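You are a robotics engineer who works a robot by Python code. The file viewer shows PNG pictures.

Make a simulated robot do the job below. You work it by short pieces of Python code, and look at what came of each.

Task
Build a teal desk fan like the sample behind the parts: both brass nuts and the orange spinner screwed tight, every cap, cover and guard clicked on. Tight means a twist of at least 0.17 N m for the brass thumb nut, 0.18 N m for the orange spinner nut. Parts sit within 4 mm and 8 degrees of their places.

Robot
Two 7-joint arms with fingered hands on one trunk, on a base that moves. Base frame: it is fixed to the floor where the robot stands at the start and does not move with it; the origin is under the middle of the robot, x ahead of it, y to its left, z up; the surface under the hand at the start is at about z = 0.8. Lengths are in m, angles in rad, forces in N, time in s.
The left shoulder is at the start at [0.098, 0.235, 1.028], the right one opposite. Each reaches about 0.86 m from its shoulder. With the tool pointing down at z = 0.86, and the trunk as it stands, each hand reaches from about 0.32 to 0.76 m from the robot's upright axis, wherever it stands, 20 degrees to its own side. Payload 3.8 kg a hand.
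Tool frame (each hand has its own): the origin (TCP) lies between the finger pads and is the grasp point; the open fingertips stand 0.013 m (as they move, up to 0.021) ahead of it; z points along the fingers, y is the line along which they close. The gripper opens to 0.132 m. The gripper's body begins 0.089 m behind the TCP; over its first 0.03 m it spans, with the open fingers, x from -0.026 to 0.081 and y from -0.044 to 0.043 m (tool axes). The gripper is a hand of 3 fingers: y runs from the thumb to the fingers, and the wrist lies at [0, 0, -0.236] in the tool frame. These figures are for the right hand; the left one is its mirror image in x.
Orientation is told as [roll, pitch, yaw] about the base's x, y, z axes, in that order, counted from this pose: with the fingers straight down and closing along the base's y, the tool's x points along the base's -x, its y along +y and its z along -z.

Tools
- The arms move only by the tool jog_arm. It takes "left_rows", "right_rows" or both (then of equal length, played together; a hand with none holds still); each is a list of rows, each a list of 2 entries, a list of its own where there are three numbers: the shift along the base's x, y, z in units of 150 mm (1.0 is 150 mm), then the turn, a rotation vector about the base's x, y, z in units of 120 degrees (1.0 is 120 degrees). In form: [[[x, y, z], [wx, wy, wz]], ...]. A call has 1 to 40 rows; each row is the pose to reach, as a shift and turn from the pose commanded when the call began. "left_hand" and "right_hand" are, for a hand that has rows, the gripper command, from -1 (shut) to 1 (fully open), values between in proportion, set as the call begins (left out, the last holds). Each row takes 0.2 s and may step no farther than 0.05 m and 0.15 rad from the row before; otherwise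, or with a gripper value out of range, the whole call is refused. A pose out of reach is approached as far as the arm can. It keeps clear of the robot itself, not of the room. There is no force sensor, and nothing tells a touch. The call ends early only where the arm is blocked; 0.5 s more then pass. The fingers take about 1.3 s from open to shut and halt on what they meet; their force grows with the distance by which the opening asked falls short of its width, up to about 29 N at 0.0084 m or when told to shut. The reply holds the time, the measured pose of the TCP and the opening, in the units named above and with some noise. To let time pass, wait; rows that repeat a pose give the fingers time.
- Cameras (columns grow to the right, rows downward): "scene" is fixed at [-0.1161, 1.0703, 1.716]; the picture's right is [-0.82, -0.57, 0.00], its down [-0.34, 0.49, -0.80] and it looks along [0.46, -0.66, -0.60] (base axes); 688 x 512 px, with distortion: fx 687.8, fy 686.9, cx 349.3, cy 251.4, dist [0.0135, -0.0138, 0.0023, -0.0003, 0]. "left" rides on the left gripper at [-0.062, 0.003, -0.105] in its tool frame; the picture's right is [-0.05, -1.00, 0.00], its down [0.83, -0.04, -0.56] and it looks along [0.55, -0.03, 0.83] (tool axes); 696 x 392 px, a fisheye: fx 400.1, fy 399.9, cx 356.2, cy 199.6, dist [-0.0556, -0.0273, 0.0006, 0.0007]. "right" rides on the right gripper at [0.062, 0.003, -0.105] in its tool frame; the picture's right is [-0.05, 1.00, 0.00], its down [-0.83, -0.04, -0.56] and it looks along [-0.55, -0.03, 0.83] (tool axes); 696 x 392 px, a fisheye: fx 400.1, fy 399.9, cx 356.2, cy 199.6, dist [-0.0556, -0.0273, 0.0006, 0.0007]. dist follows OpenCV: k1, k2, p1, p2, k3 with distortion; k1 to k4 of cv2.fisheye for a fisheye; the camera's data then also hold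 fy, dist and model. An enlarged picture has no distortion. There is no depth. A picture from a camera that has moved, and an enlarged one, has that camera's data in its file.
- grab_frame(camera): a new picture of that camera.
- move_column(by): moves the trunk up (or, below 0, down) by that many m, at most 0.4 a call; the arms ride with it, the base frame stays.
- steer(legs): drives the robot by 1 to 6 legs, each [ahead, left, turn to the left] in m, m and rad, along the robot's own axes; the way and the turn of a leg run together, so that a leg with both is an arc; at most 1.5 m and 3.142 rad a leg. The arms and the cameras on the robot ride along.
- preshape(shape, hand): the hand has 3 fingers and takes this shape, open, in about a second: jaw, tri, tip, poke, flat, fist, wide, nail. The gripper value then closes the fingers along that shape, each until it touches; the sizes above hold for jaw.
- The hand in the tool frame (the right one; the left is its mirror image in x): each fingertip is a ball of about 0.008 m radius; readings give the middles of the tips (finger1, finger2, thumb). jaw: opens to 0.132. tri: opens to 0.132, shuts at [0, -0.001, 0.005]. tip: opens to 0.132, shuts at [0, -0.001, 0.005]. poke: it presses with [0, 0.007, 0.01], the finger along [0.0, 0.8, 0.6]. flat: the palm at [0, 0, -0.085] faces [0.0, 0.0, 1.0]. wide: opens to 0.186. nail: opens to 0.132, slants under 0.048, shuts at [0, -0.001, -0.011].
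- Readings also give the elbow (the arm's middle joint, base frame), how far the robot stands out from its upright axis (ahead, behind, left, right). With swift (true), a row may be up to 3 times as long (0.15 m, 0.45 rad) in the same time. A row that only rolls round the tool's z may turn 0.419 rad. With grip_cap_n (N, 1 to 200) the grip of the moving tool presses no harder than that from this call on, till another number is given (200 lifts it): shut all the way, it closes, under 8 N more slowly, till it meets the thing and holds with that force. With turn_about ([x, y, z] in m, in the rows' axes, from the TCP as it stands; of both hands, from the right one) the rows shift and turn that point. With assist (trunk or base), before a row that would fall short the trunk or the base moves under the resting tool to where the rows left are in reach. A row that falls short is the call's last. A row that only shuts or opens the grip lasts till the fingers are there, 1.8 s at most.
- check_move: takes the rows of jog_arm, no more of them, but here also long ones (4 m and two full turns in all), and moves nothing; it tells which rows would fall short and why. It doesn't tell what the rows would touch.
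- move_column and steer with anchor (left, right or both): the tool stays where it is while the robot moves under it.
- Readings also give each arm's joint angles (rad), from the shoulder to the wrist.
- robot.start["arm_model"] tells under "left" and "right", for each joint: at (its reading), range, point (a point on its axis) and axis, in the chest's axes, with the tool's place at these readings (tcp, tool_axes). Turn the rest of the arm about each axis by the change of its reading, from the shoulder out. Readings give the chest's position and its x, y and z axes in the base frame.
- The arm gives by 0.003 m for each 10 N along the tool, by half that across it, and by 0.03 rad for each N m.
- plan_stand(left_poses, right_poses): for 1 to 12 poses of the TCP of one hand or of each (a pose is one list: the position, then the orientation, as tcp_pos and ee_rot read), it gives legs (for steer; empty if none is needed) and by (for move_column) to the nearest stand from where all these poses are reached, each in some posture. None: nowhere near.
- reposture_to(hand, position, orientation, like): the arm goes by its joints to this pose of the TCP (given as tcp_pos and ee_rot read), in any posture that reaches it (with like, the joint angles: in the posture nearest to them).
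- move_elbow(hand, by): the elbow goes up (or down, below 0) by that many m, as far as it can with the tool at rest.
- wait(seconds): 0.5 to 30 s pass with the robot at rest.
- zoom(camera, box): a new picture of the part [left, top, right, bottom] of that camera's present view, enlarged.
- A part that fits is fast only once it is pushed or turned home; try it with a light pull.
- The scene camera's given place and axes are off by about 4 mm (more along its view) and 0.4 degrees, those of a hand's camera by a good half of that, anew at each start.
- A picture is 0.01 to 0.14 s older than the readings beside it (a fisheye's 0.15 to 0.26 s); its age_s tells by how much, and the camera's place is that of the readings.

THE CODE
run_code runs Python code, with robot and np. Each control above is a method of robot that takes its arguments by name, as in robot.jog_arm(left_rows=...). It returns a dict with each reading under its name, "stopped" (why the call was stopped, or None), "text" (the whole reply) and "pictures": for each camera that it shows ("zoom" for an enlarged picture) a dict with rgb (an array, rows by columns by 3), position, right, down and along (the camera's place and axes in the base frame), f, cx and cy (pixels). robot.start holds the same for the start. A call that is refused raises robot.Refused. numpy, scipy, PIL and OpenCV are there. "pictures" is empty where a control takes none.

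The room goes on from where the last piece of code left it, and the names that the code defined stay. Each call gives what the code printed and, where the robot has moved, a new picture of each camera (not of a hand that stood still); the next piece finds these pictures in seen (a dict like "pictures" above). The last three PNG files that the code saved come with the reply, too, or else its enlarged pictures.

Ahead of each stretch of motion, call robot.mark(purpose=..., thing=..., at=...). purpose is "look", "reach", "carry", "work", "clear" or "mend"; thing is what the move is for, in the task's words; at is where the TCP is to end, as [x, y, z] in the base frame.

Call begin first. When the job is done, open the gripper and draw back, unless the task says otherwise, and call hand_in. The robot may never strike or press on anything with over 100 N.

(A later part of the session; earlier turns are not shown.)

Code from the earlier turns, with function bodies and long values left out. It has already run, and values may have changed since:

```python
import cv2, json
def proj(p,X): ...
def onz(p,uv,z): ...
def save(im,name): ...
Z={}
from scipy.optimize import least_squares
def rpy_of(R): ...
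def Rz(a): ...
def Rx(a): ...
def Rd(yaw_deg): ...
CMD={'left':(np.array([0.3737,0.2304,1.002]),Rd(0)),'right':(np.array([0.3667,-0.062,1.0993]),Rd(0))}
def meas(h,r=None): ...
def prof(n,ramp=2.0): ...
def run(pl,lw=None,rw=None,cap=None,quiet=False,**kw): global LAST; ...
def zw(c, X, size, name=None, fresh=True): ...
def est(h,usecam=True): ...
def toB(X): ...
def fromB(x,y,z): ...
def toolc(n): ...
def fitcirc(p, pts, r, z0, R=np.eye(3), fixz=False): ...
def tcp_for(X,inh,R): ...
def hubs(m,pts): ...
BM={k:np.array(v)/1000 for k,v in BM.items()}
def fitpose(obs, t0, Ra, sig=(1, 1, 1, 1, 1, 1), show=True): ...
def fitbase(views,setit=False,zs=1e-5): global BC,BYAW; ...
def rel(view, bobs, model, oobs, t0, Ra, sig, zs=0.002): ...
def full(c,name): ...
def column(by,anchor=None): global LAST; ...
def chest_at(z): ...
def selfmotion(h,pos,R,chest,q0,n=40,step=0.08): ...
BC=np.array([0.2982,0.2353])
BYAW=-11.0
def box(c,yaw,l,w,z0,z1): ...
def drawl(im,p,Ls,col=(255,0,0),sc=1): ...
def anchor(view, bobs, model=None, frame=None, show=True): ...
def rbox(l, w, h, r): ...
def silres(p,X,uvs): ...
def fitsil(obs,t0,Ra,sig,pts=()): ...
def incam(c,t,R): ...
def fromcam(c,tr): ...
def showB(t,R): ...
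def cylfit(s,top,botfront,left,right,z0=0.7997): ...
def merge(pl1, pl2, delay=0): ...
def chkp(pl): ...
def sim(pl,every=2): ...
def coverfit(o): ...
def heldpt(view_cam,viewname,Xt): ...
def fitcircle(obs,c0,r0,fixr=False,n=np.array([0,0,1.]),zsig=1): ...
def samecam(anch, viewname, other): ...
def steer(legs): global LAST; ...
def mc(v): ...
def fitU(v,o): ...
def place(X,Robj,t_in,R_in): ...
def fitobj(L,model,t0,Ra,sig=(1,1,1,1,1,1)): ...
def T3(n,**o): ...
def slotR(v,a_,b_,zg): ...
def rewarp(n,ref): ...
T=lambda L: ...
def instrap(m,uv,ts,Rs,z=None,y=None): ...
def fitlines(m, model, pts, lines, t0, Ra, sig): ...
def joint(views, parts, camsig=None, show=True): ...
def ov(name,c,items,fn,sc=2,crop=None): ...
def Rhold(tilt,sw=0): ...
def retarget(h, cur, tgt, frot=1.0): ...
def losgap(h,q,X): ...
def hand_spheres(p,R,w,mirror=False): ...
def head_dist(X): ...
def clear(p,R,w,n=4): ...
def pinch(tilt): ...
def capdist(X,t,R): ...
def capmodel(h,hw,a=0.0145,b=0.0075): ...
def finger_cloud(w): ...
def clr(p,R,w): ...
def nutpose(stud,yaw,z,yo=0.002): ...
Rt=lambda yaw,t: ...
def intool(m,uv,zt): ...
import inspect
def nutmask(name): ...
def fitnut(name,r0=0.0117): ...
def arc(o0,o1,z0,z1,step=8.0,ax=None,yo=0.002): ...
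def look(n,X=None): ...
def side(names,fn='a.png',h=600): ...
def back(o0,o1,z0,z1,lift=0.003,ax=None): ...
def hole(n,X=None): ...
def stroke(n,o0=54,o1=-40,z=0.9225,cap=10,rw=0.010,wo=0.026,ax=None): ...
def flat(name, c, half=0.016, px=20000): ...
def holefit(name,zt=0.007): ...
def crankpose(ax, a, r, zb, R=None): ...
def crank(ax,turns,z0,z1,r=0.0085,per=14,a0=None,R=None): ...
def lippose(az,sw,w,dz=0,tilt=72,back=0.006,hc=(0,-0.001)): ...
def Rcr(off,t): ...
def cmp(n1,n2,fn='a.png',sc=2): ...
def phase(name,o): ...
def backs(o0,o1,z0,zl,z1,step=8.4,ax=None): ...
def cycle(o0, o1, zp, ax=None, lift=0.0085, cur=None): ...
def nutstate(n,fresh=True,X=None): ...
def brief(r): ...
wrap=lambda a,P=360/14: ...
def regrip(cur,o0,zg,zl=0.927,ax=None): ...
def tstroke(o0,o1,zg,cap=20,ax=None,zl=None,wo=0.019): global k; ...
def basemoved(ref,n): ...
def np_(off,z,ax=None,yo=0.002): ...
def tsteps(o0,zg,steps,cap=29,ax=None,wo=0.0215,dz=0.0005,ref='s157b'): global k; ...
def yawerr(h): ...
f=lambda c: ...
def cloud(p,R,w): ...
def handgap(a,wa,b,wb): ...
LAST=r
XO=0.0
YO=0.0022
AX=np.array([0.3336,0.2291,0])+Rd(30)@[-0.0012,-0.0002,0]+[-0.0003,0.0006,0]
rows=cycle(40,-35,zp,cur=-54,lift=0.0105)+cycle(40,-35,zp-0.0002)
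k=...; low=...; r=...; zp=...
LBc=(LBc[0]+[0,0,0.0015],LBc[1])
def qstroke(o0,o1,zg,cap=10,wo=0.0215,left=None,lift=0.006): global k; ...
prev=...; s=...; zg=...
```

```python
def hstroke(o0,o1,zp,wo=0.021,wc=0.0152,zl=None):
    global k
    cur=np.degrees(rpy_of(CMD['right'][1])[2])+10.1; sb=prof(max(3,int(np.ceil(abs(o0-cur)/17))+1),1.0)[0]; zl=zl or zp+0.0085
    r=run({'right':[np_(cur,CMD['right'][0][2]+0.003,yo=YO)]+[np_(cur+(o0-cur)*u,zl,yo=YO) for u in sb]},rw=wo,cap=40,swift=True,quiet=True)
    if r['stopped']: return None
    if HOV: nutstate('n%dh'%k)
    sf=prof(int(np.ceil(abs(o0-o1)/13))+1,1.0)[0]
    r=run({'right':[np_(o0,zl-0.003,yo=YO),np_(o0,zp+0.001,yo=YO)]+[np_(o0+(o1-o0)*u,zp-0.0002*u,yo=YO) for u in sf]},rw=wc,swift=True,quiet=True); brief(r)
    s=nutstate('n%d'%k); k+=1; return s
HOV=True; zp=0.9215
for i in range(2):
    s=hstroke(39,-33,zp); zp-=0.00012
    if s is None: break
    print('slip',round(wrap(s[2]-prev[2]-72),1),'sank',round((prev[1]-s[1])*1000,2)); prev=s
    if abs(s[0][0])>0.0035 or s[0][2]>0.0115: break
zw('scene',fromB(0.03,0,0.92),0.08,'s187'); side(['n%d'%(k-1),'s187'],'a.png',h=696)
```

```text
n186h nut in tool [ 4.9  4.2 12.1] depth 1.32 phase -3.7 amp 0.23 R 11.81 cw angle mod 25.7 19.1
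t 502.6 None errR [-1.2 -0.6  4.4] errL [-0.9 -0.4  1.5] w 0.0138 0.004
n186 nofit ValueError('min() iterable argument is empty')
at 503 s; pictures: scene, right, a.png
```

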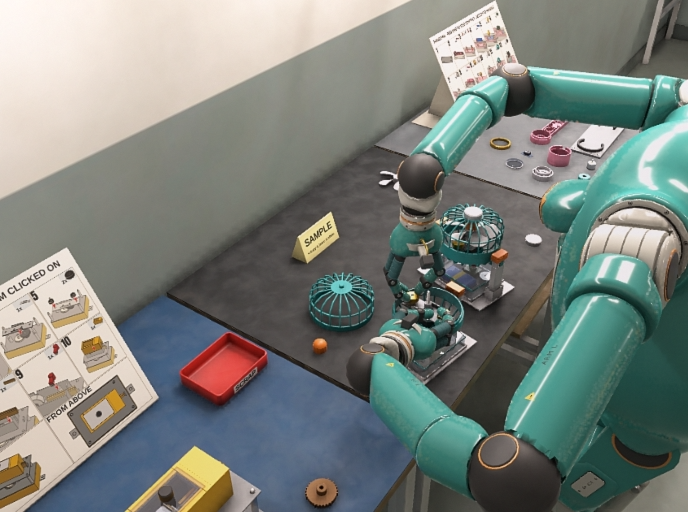

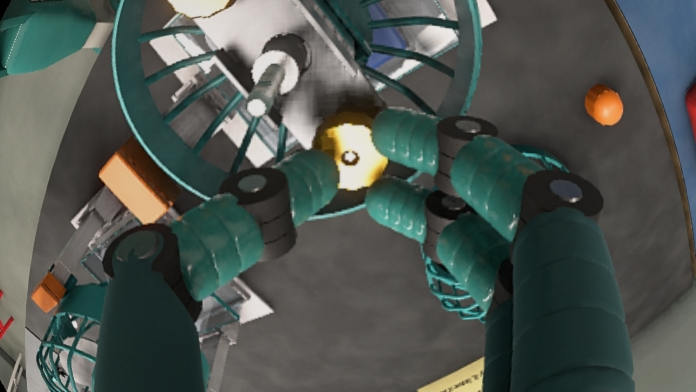

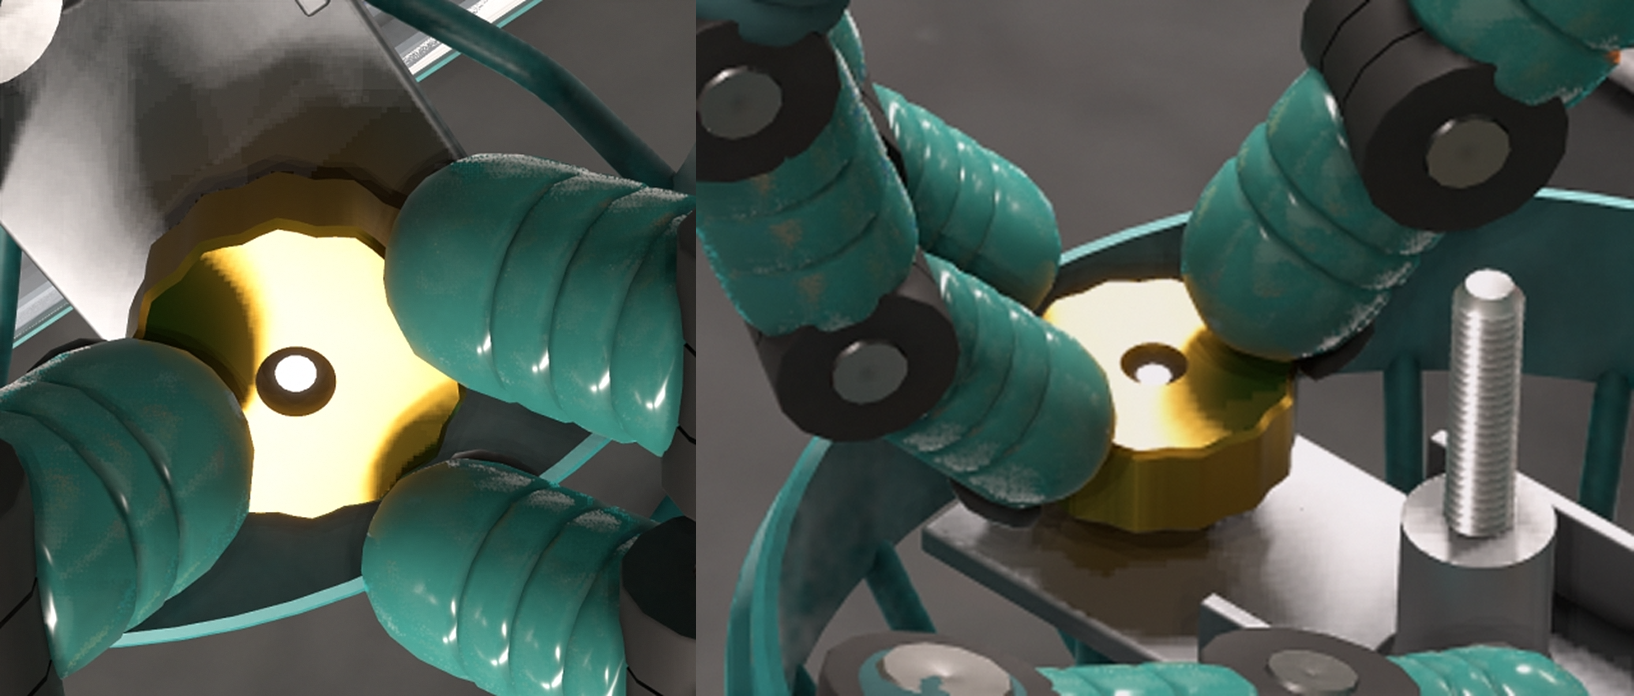

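```python
def hover(o0,zl,wo=0.021,dz=0.003):
    cur=np.degrees(rpy_of(CMD['right'][1])[2])+10.1; sb=prof(max(3,int(np.ceil(abs(o0-cur)/17))+1),1.0)[0]
    return run({'right':[np_(cur,CMD['right'][0][2]+dz,yo=YO)]+[np_(cur+(o0-cur)*u,zl,yo=YO) for u in sb]+[np_(o0,zl,yo=YO)]},rw=wo,cap=40,swift=True,quiet=True)
AX=AX+[-0.004,0,0]
robot.mark(purpose='mend',thing='brass thumb nut',at=np_(39,0.929,yo=YO)[0].tolist())
r=hover(39,0.9295,dz=0.007); brief(r); s=nutstate('n188h')
zw('scene',fromB(0,0,0.86),0.26,'s188'); full('right','f188'); zw('left',fromB(-0.02,0.03,0.90),0.12,'l188')
im=cv2.resize(Z['s188']['rgb'],None,fx=2,fy=2)
for k_ in('pl1','pl2','pl3','pl4','rim3','rim4','rim1','sLa','sLb'):
    uv=proj(Z['s188'],fromB(*BM[k_]))[0]*2; cv2.circle(im,tuple(int(a) for a in uv),4,(255,0,0),1)
save(im,'a.png'); side(['n188h','l188'],'b.png',h=696)
```

```text
t 504.4 None errR [-1.9 -1.2 -0.2] errL [-2.3 -0.3  1.3] w 0.021 0.0041
n188h nut in tool [-1.5  0.2 14. ] depth 1.21 phase -9.5 amp 0.24 R 11.73 cw angle mod 25.7 13.0
at 504 s; pictures: scene, right, a.png, b.png
```

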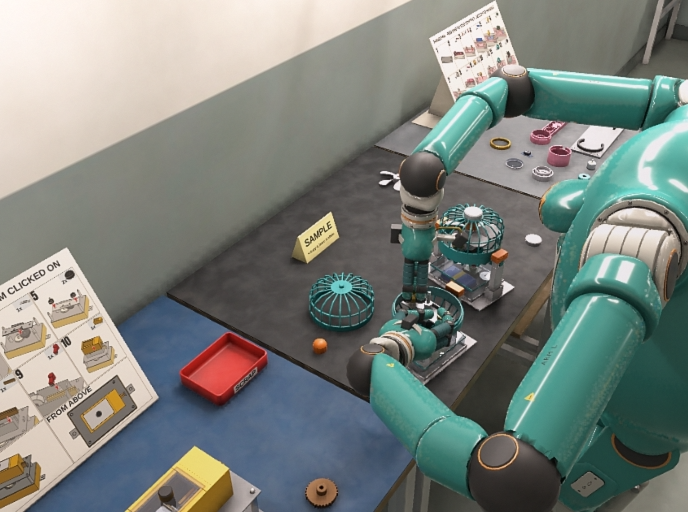

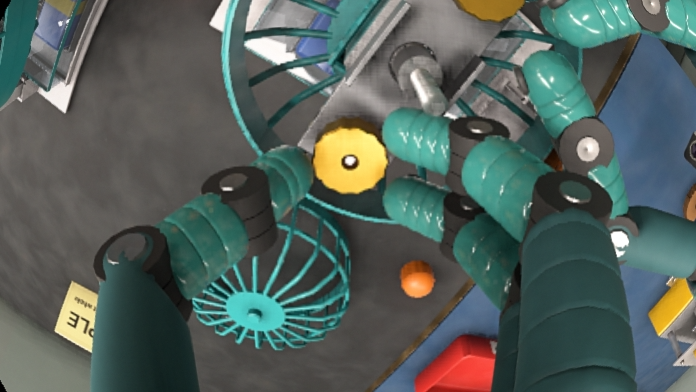

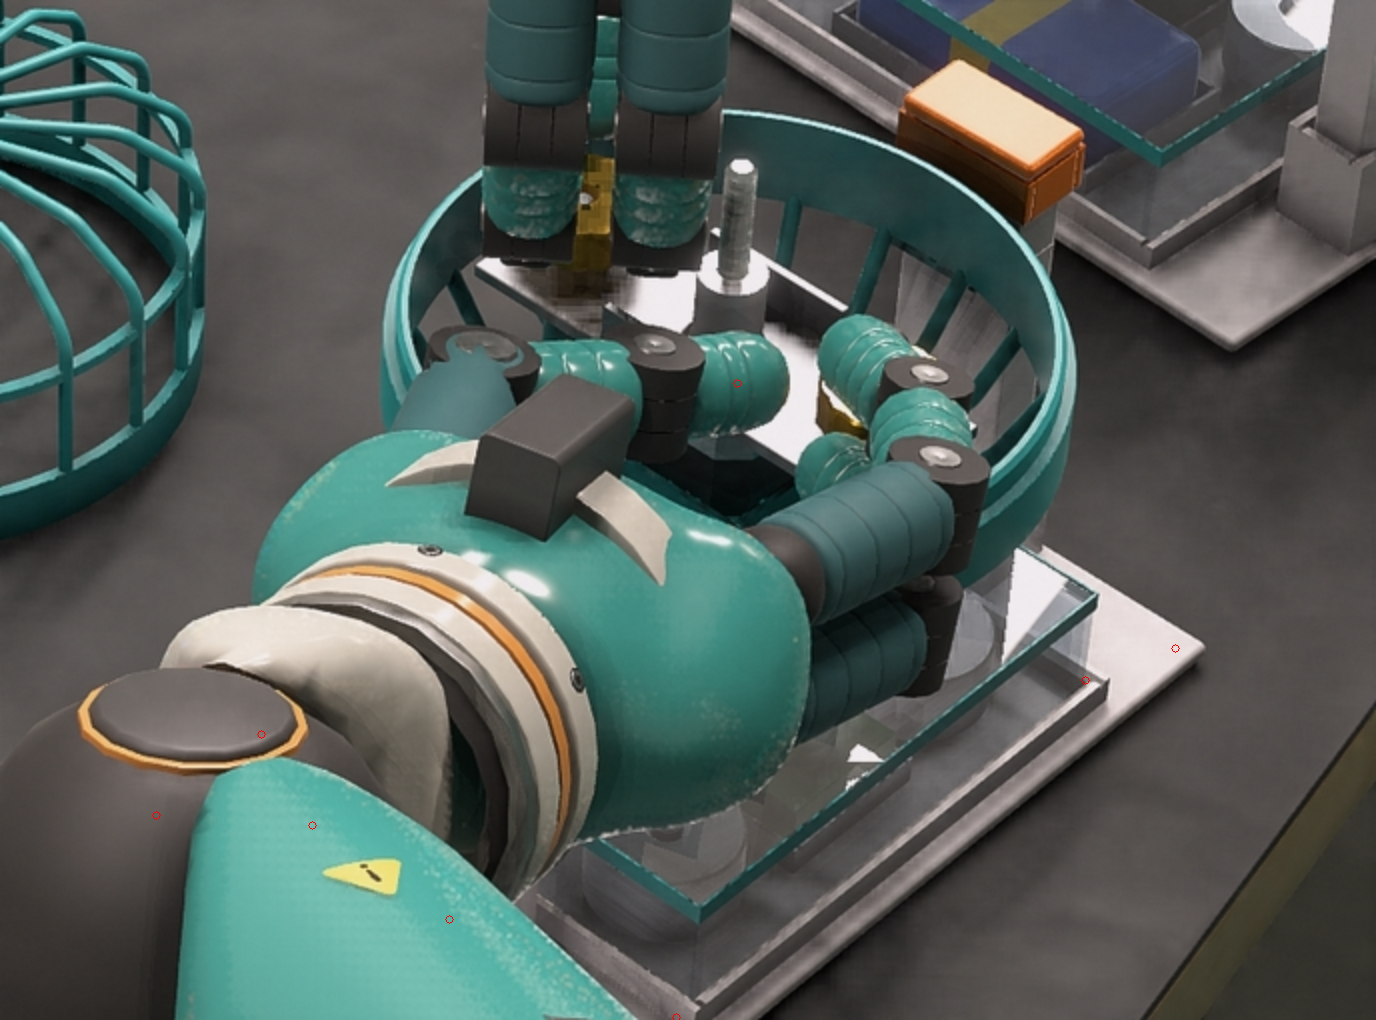

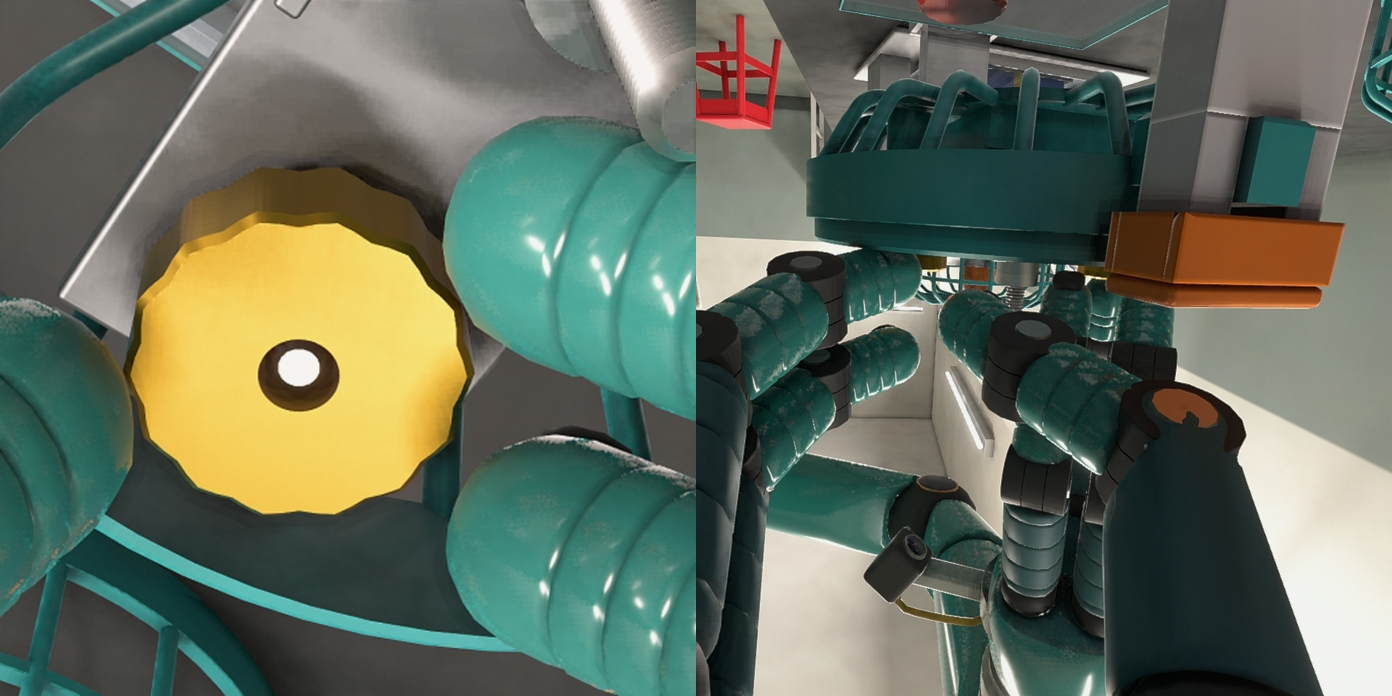

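```python
YO=0.002; AX=CMD['right'][0]+CMD['right'][1]@np.r_[s[0][:2],0]; AX[2]=0; print(AX); prev=s
robot.mark(purpose='work',thing='brass thumb nut',at=np_(-9,0.918,yo=YO)[0].tolist())
def squeeze(o0,o1,zg,cap=12):
    global k
    sf=prof(int(np.ceil(abs(o0-o1)/12))+1,1.0)[0]
    r=run({'right':[np_(o0,zg,yo=YO)]+[np_(o0+(o1-o0)*u,zg-0.0001*u,yo=YO) for u in sf]},rw=0.0,cap=cap,swift=True,quiet=True); brief(r)
    s=nutstate('n%d'%k); k+=1; return s
def swing(o0,zg,wo=0.022,lift=0.004):
    cur=np.degrees(rpy_of(CMD['right'][1])[2])+10.1; sb=prof(max(3,int(np.ceil(abs(o0-cur)/15))+1),1.0)[0]
    return run({'right':[np_(cur,zg+0.001,yo=YO)]+[np_(cur+(o0-cur)*u,zg+lift*min(1,(1-u)*3),yo=YO) for u in sb]},rw=wo,swift=True,quiet=True)
zg=0.9198; k=189
r=run({'right':[np_(39.5,0.927,yo=YO),np_(40,0.923,yo=YO),np_(40,zg,yo=YO)]},quiet=True); brief(r); s=nutstate('n189h')
for i in range(4):
    if i: swing(40,zg)
    s=squeeze(40,-9,zg); zg-=0.00008
    if s is None: break
    print('slip',round(wrap(s[2]-prev[2]-49),1),'sank',round((prev[1]-s[1])*1000,2)); prev=s
    if abs(s[0][0])>0.003 or s[0][2]>0.0085: break
zw('scene',fromB(0.03,0,0.92),0.08,'s190'); side(['n%d'%(k-1),'s190'],'a.png',h=696)
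```

```text
[0.3327 0.2291 0.    ]
t 505.2 None errR [-2.6  1.  -0.1] errL [-2.4 -0.3  1.4] w 0.021 0.004
n189h nut in tool [-0.1  1.8  5.6] depth 1.22 phase -6.4 amp 0.24 R 11.77 cw angle mod 25.7 15.3
t 507.1 None errR [-2.3 -0.4 -1.5] errL [-2.5 -0.3  1.2] w 0.017 0.004
n189 nut in tool [-0.4  2.4  3.9] depth 1.13 phase -10.3 amp 0.23 R 11.72 cw angle mod 25.7 9.1
slip -1.4 sank 0.08
t 510.7 None errR [-1.5 -1.   0.4] errL [-2.5 -0.4  1.2] w 0.014 0.004
n190 nut in tool [6.3 1.3 5.2] depth 1.1 phase -1.5 amp 0.22 R 11.77 cw angle mod 25.7 17.6
slip 11.0 sank 0.03
at 511 s; pictures: scene, right, a.png
```

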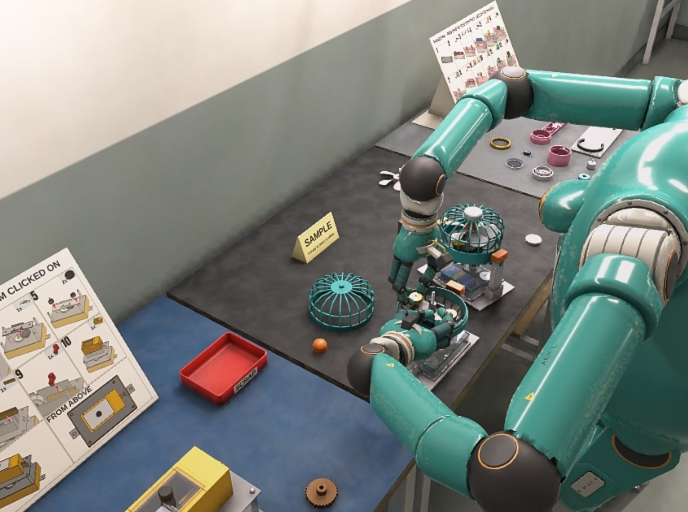

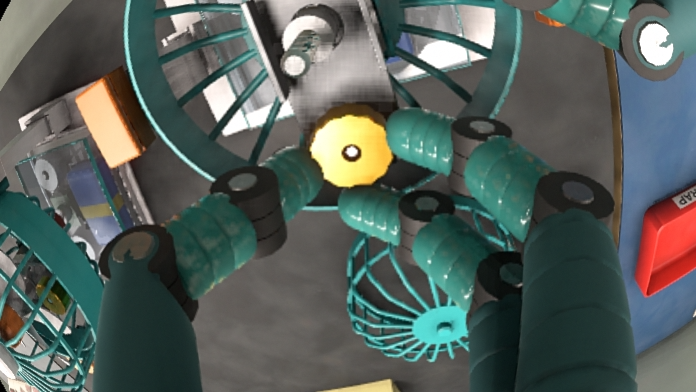

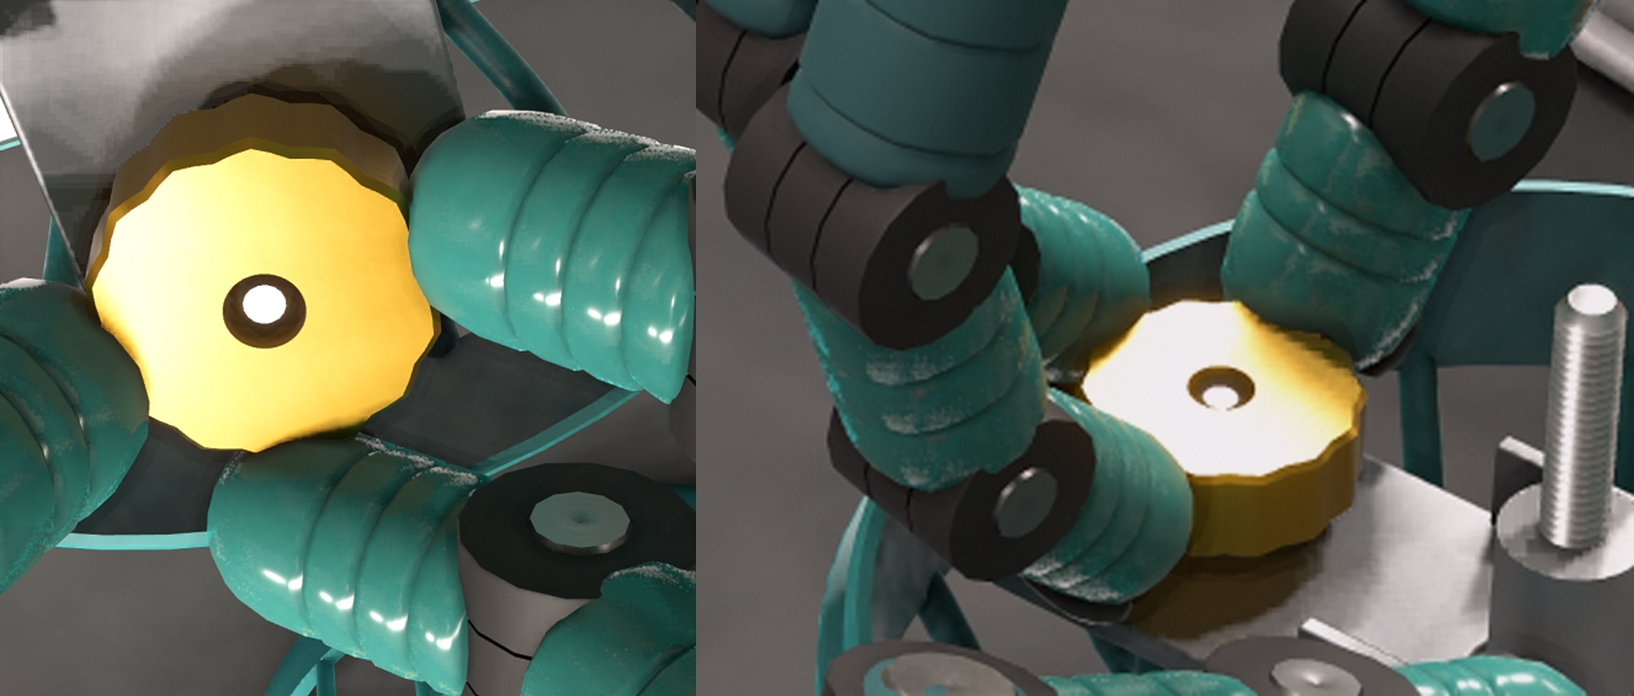

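```python
def swing(o0,zg,wo=0.0215,lift=0.0085):
    cur=np.degrees(rpy_of(CMD['right'][1])[2])+10.1; sb=prof(max(3,int(np.ceil(abs(o0-cur)/15))+1),1.0)[0]
    rows=[np_(cur,zg+0.005,yo=YO)]+[np_(cur+(o0-cur)*u,zg+(lift if u<1 else lift*0.7),yo=YO) for u in sb]+[np_(o0,zg+0.002,yo=YO),np_(o0,zg,yo=YO)]
    r=run({'right':rows},rw=wo,swift=True,quiet=True); brief(r); return nutstate('n%dh'%k)
robot.mark(purpose='mend',thing='brass thumb nut',at=np_(38,0.929,yo=YO)[0].tolist())
r=hover(38,0.9285,wo=0.0215,dz=0.006); brief(r); s=nutstate('n191h'); save(Z['n191h']['rgb'],'a.png')
```

```text
t 512.4 None errR [-2.2 -0.9  0.4] errL [-2.4 -0.3  1.1] w 0.0219 0.004
n191h nut in tool [ 7.7  4.7 13.3] depth 1.12 phase -4.8 amp 0.24 R 11.75 cw angle mod 25.7 18.8
at 512 s; pictures: scene, right, a.png
```

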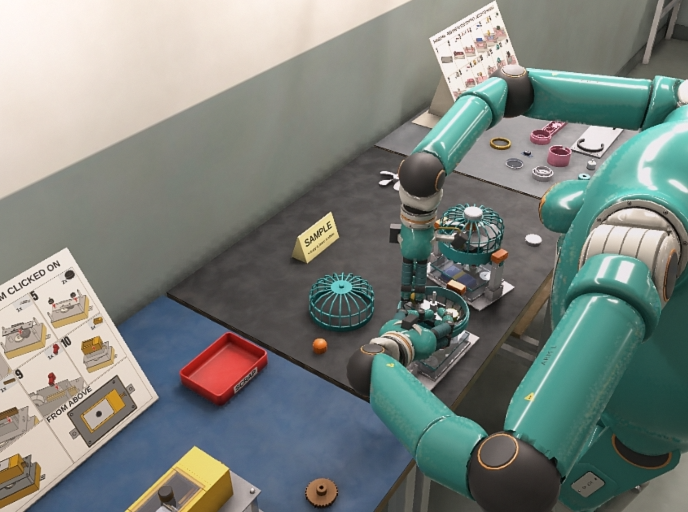

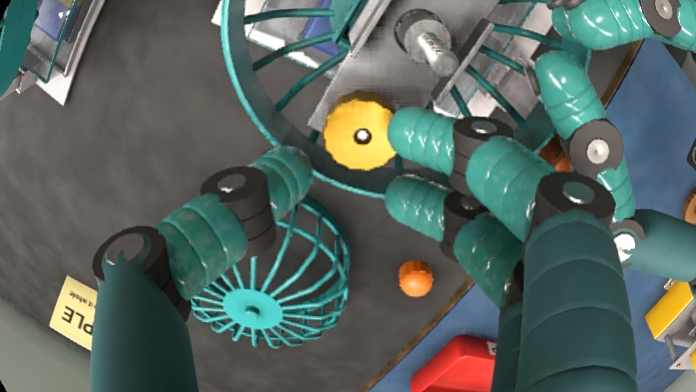

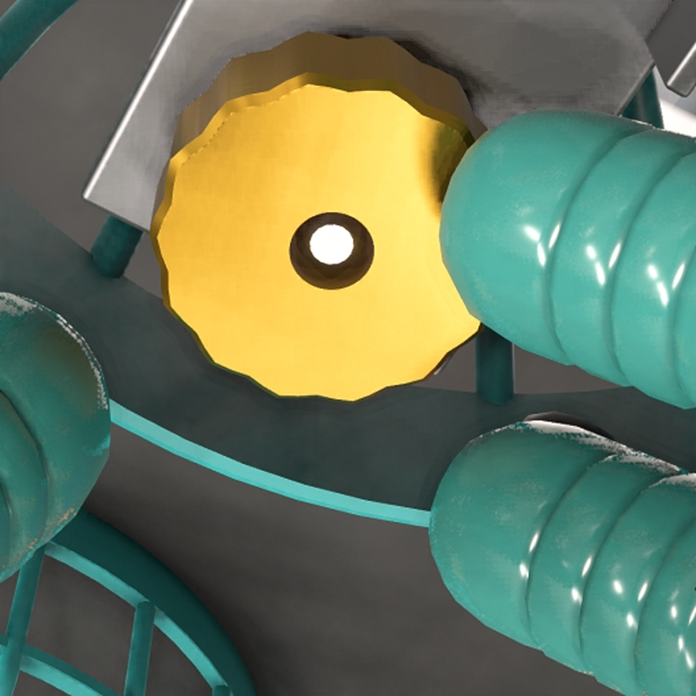

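```python
zw('scene',fromB(0,0,0.86),0.26,'s191'); cmp('s188','s191'); zw('left',fromB(-0.02,0.03,0.90),0.12,'l191'); side(['l188','l191'],'b.png',h=696)
def shift(n1,n2,box,z):
    x0,y0,x1,y1=box; a=cv2.cvtColor(Z[n1]['rgb'],cv2.COLOR_RGB2GRAY)[y0:y1,x0:x1]; B=cv2.cvtColor(Z[n2]['rgb'],cv2.COLOR_RGB2GRAY); X0,Y0=max(0,x0-40),max(0,y0-40); b=B[Y0:y1+40,X0:x1+40]
    res=cv2.matchTemplate(b,a,cv2.TM_CCOEFF_NORMED); _,mv,_,loc=cv2.minMaxLoc(res); c=np.array([(x0+x1)/2,(y0+y1)/2]); d=np.array(loc)+[X0-x0,Y0-y0]
    p1=onz(Z[n1],c,z); p2=onz(Z[n2],c+d,z); print(box,round(mv,2),np.round(toB(p1),3),'moved',np.round((p2-p1)*1000,1)); return p1,p2
A1=shift('s188','s191',(570,305,615,345),0.804); A2=shift('s188','s191',(335,440,370,470),0.8325); A3=shift('s188','s191',(445,25,545,100),0.9125)
```

```text
(570, 305, 615, 345) 0.96 [-0.057 -0.087  0.804] moved [ -0.2 -11.    0. ]
(335, 440, 370, 470) 0.65 [-0.051  0.054  0.833] moved [-8.3  0.8 -0. ]
(445, 25, 545, 100) 0.87 [-0.005 -0.077  0.912] moved [-0.  -6.5  0. ]
at 512 s; pictures: a.png, b.png
```

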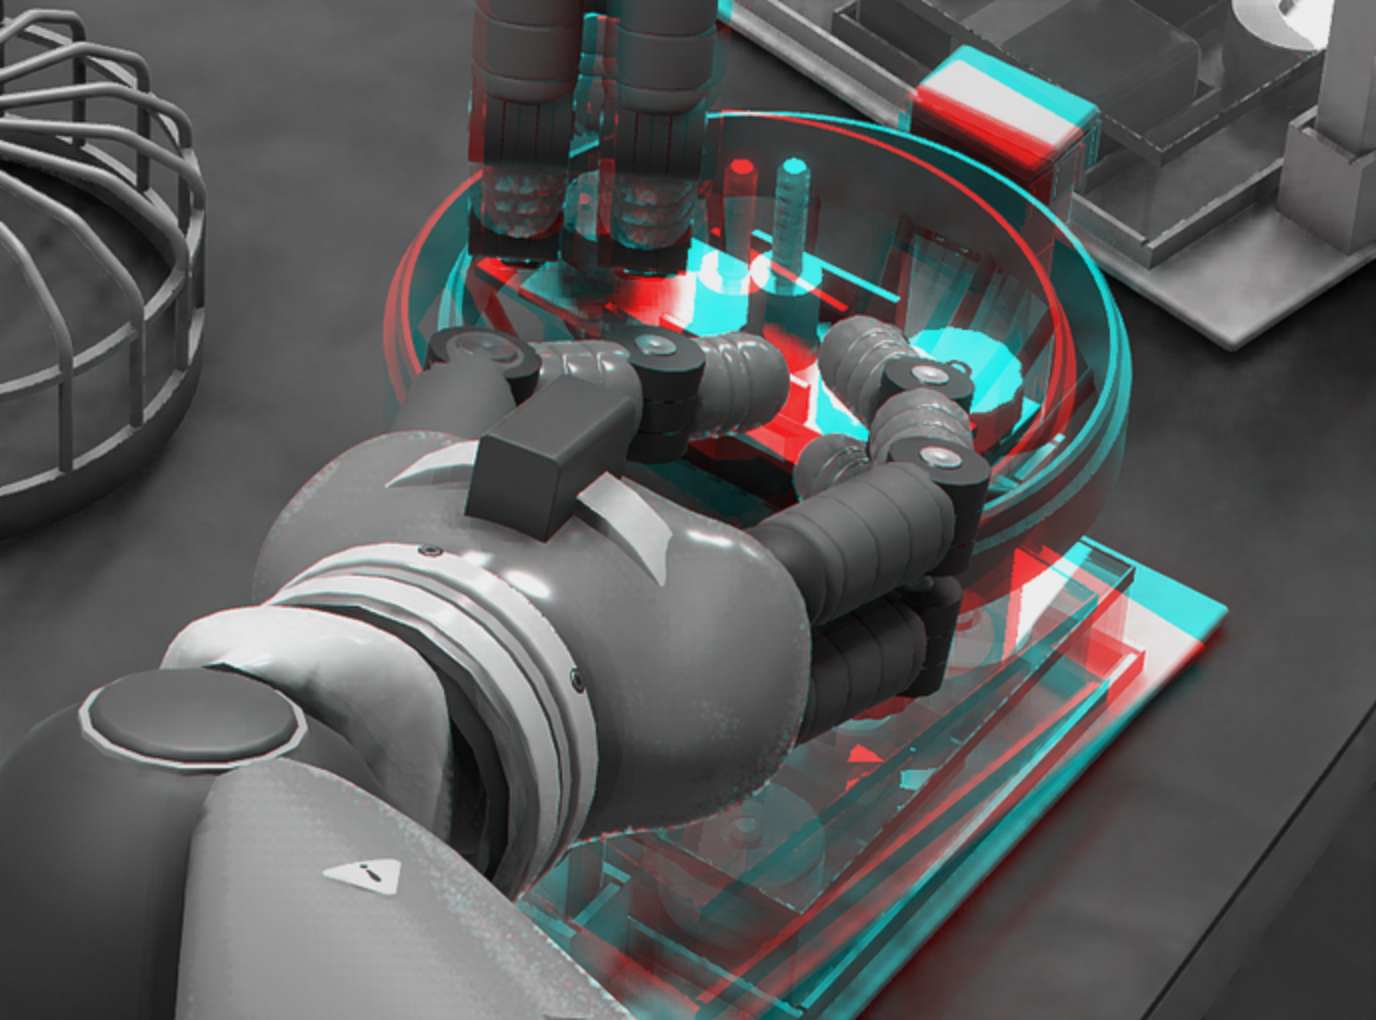

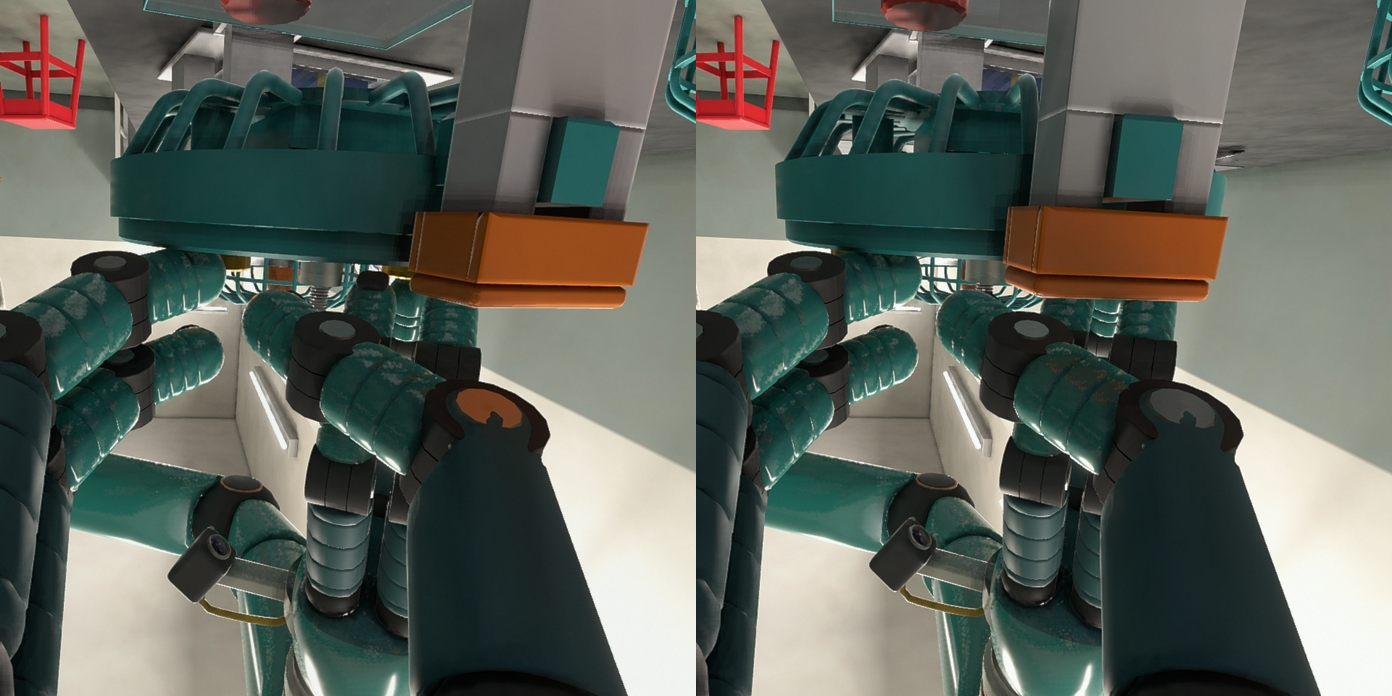

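```python
pairs=[((1204,648),(1227,608),0.804),((701,905),(803,912),0.8325),((1108,682),(1143,652),0.8103),((1097,594),(1133,565),0.8325),((742,166),(793,165),0.9447)]
P1=np.array([onz(Z['s188'],np.array(a)/2,z) for a,b,z in pairs]); P2=np.array([onz(Z['s191'],np.array(b)/2,z) for a,b,z in pairs])
f=lambda x:(((P1-np.r_[BC[:2],0])@Rz(x[2]).T)[:,:2]+BC[:2]+x[:2]-P2[:,:2]).ravel()
sol=least_squares(f,[0,0,0]); print(sol.x,np.degrees(sol.x[2]),np.round(sol.fun*1000,1)); print(BC,BYAW); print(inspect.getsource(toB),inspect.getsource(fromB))
p,R=est('right'); print('nut B world',p+R@s[0])
```

```text
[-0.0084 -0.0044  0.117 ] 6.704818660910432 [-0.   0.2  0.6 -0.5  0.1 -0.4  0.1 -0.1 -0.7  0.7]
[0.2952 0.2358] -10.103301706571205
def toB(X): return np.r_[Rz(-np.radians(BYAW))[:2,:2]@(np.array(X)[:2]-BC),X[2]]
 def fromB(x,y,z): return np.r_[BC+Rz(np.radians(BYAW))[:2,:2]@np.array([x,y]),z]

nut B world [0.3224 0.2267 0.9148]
at 512 s; pictures: none, as the robot has not moved
```

```python
BC=BC+sol.x[:2]; BYAW=BYAW+np.degrees(sol.x[2]); Rb=Rz(np.radians(BYAW)); NX=fromB(0.036,-0.002,0.915)
def np_(off,z,ax=None,yo=0.002):
    R=Rd(BYAW+off); a=AX if ax is None else ax
    return np.r_[(a-R@[XO,yo,0])[:2],z],R
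curoff=lambda:np.degrees(rpy_of(CMD['right'][1])[2])-BYAW
def swing(o0,zg,wo=0.0215,lift=0.009):
    cur=curoff(); sb=prof(max(3,int(np.ceil(abs(o0-cur)/15))+1),1.0)[0]
    rows=[np_(cur,zg+0.004,yo=YO),np_(cur+(o0-cur)*sb[0]*0.5,zg+lift,yo=YO)]+[np_(cur+(o0-cur)*u,zg+(lift if u<1 else lift*0.8),yo=YO) for u in sb[1:]]+[np_(o0,zg+0.002,yo=YO),np_(o0,zg,yo=YO)]
    r=run({'right':rows},rw=wo,swift=True,quiet=True); brief(r); return nutstate('n%dh'%k)
def Rhold(tilt,sw=0): return Rb@Rz(np.radians(sw))@Rx(np.radians(-tilt))@Rb.T@Rd(90+BYAW)
LB=lippose(148,8.3,0.004,hc=(0,-0.002)); LBc=(LB[0]+[0.0015,0,-0.0024],LB[1]); print(LBc[0],CMD['left'][0])
AX=CMD['right'][0]+CMD['right'][1]@np.r_[s[0][:2],0]+[0.0005,0.0003,0]; AX[2]=0; print(AX); prev=s
pL,RL=CMD['left']; zg=0.9195; k=192
rowsL=[(pL+[0,0,0.004],RL),(pL*0.6+LBc[0]*0.4+[0,0,0.006],RL),(pL*0.1+LBc[0]*0.9+[0,0,0.005],LBc[1]),(LBc[0]+[0,0,0.002],LBc[1]),LBc,LBc]
rowsR=[((CMD['right'][0]+np_(35,0.93)[0])/2,Rd(BYAW+33)),np_(37,0.93),np_(38,0.928),np_(38,0.923),np_(38,zg),np_(38,zg)]
r=run({'left':rowsL,'right':rowsR},quiet=True); brief(r); s=nutstate('n192h'); zw('left',fromB(-0.02,0.03,0.90),0.12,'l192'); side(['n192h','l192'],'a.png',h=696)
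```

```text
[0.254  0.2613 0.9266] [0.2662 0.2716 0.9268]
[0.3251 0.2281 0.    ]
t 513.8 None errR [-1.6 -1.4  0.4] errL [-0.8 -0.2  0.8] w 0.0217 0.004
n192h nut in tool [-0.4  2.5  5.3] depth 1.12 phase 1.7 amp 0.24 R 11.76 cw angle mod 25.7 18.8
at 514 s; pictures: scene, right, left, a.png
```

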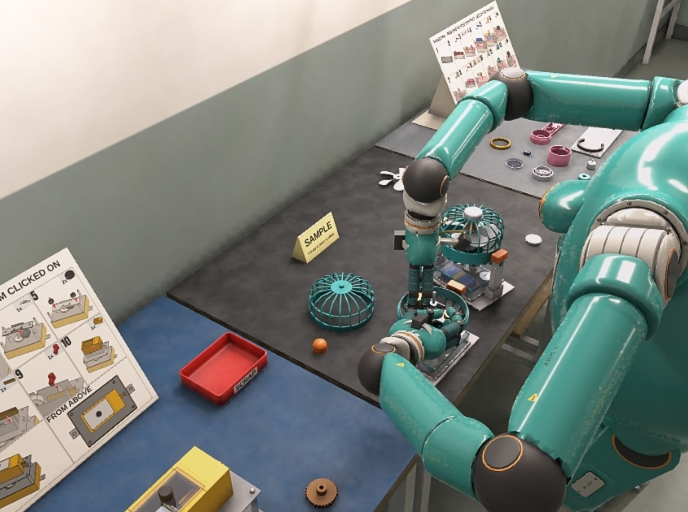

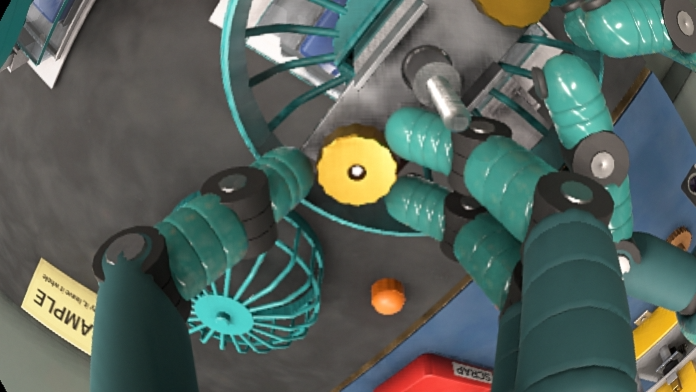

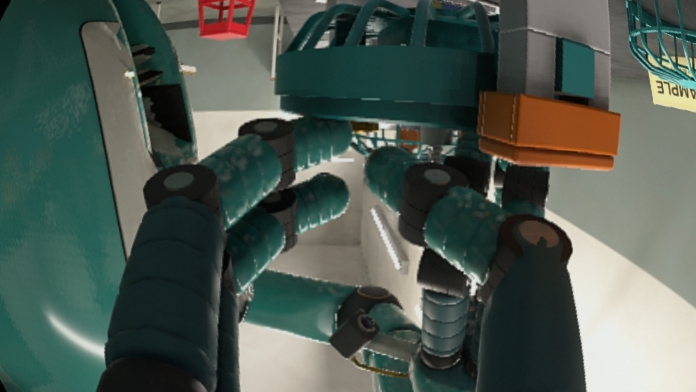

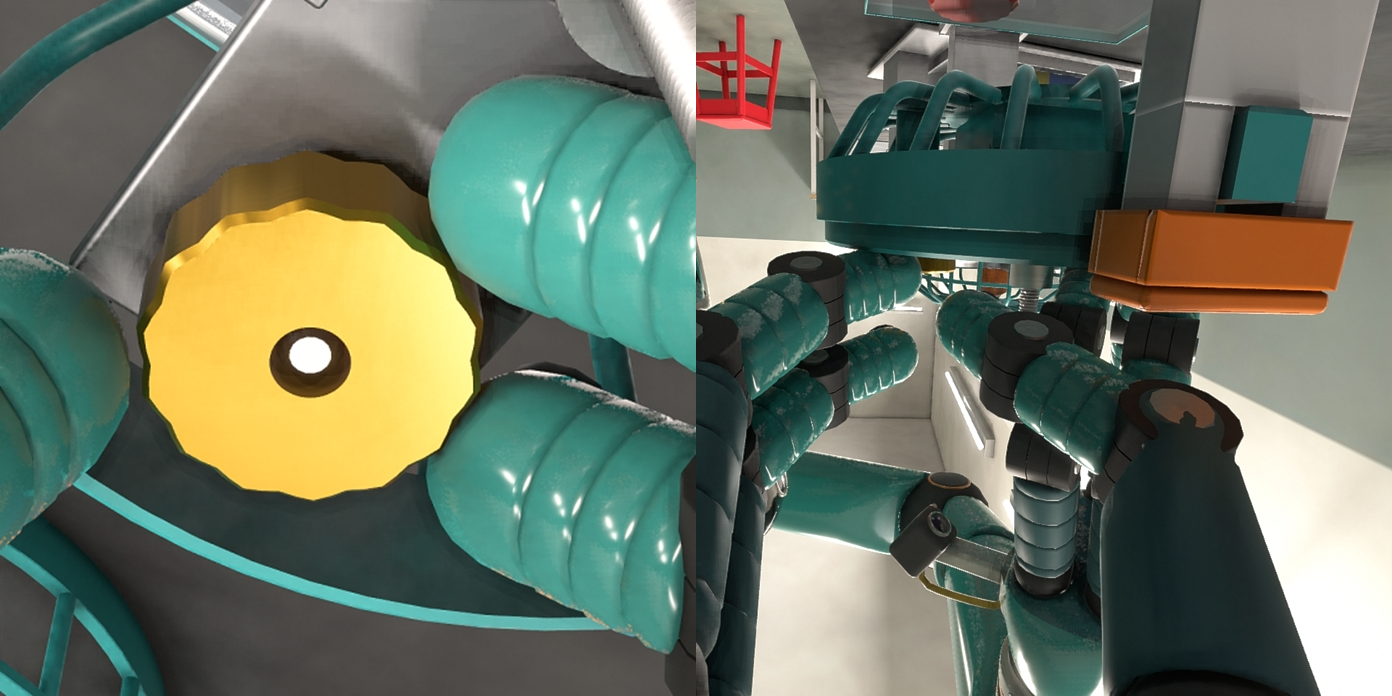

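```python
def strokes(n,o0=38,o1=-8,stop=0.00005,first=False):
    global prev,zg,AX,k
    for i in range(n):
        if not(first and i==0):
            h=swing(o0,zg,wo=0.0208)
            if h is None or abs(h[0][0])>0.002 or abs(h[0][1]-YO)>0.0022 or h[0][2]>0.008 or LAST['stopped']: print('off centre at regrip'); return False
        s=squeeze(o0,o1,zg); zg-=0.00007
        if s is None: return False
        sl=wrap(s[2]-prev[2]-(o0-o1)); print('     slip',round(sl,1),'sank',round((prev[1]-s[1])*1000,2)); prev=s
        if abs(s[0][0])>0.003 or s[0][2]>0.0085 or LAST['stopped']: print('off centre'); return False
        if s[1]<stop: return True
    return True
robot.mark(purpose='work',thing='brass thumb nut',at=np_(-8,0.918,yo=YO)[0].tolist())
ok=strokes(5,first=True); print(ok); save(Z['n%d'%(k-1)]['rgb'],'a.png')
```

```text
t 515.9 None errR [-1.7 -0.2 -1.2] errL [-0.8 -0.3  0.8] w 0.0155 0.0042
n192 nut in tool [-0.6  2.2  4.3] depth 1.03 phase 2.3 amp 0.22 R 11.73 cw angle mod 25.7 13.9
     slip 0.5 sank 0.1
t 517.9 None errR [-2.2 -0.9 -0.1] errL [-0.7 -0.2  0.8] w 0.0211 0.0042
n193h nut in tool [-0.8  2.2  5.4] depth 0.99 phase -3.2 amp 0.24 R 11.78 cw angle mod 25.7 13.7
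t 519.6 None errR [-2.   0.6 -0.6] errL [-0.9 -0.3  1. ] w 0.0165 0.0042
n193 nut in tool [-2.7  2.6  3. ] depth 0.92 phase 11.3 amp 0.23 R 11.67 cw angle mod 25.7 22.9
     slip -11.3 sank 0.11
t 521.7 None errR [-2.2  0.6 -0.5] errL [-0.8 -0.   0.6] w 0.0209 0.0044
n194h nut in tool [-0.2  1.7  4.7] depth 0.91 phase 5.3 amp 0.25 R 11.76 cw angle mod 25.7 22.4
t 523.4 None errR [-1.7 -0.3 -0.6] errL [-0.8 -0.   0.5] w 0.0185 0.0038
n194 nut in tool [-1.   1.1  3.5] depth 0.8 phase -2.0 amp 0.24 R 11.77 cw angle mod 25.7 9.8
     slip -7.6 sank 0.12
t 525.6 None errR [-2.1 -0.9  0.1] errL [-0.8 -0.   0.6] w 0.0205 0.0042
n195h nut in tool [-0.6  1.   3.4] depth 0.81 phase -7.7 amp 0.24 R 11.71 cw angle mod 25.7 9.1
t 527.7 None errR [-3.1 -0.4 -1. ] errL [-0.7 -0.   0.4] w 0.0173 0.0042
n195 nut in tool [-1.3  0.8  3.9] depth 0.74 phase -8.9 amp 0.26 R 11.76 cw angle mod 25.7 2.8
     slip -1.6 sank 0.06
t 529.7 None errR [-0.9 -2.1  0.1] errL [-0.8 -0.1  0.8] w 0.0209 0.0041
n196h nut in tool [0.7 2.  4.5] depth 0.73 phase 10.9 amp 0.24 R 11.65 cw angle mod 25.7 2.2
t 531.3 None errR [-2.3 -1.5 -0.1] errL [-0.8 -0.   0.4] w 0.0185 0.0041
n196 nut in tool [0.1 2.2 3.3] depth 0.64 phase 7.6 amp 0.24 R 11.76 cw angle mod 25.7 19.3
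     slip -3.8 sank 0.1
True
at 531 s; pictures: scene, right, a.png
```

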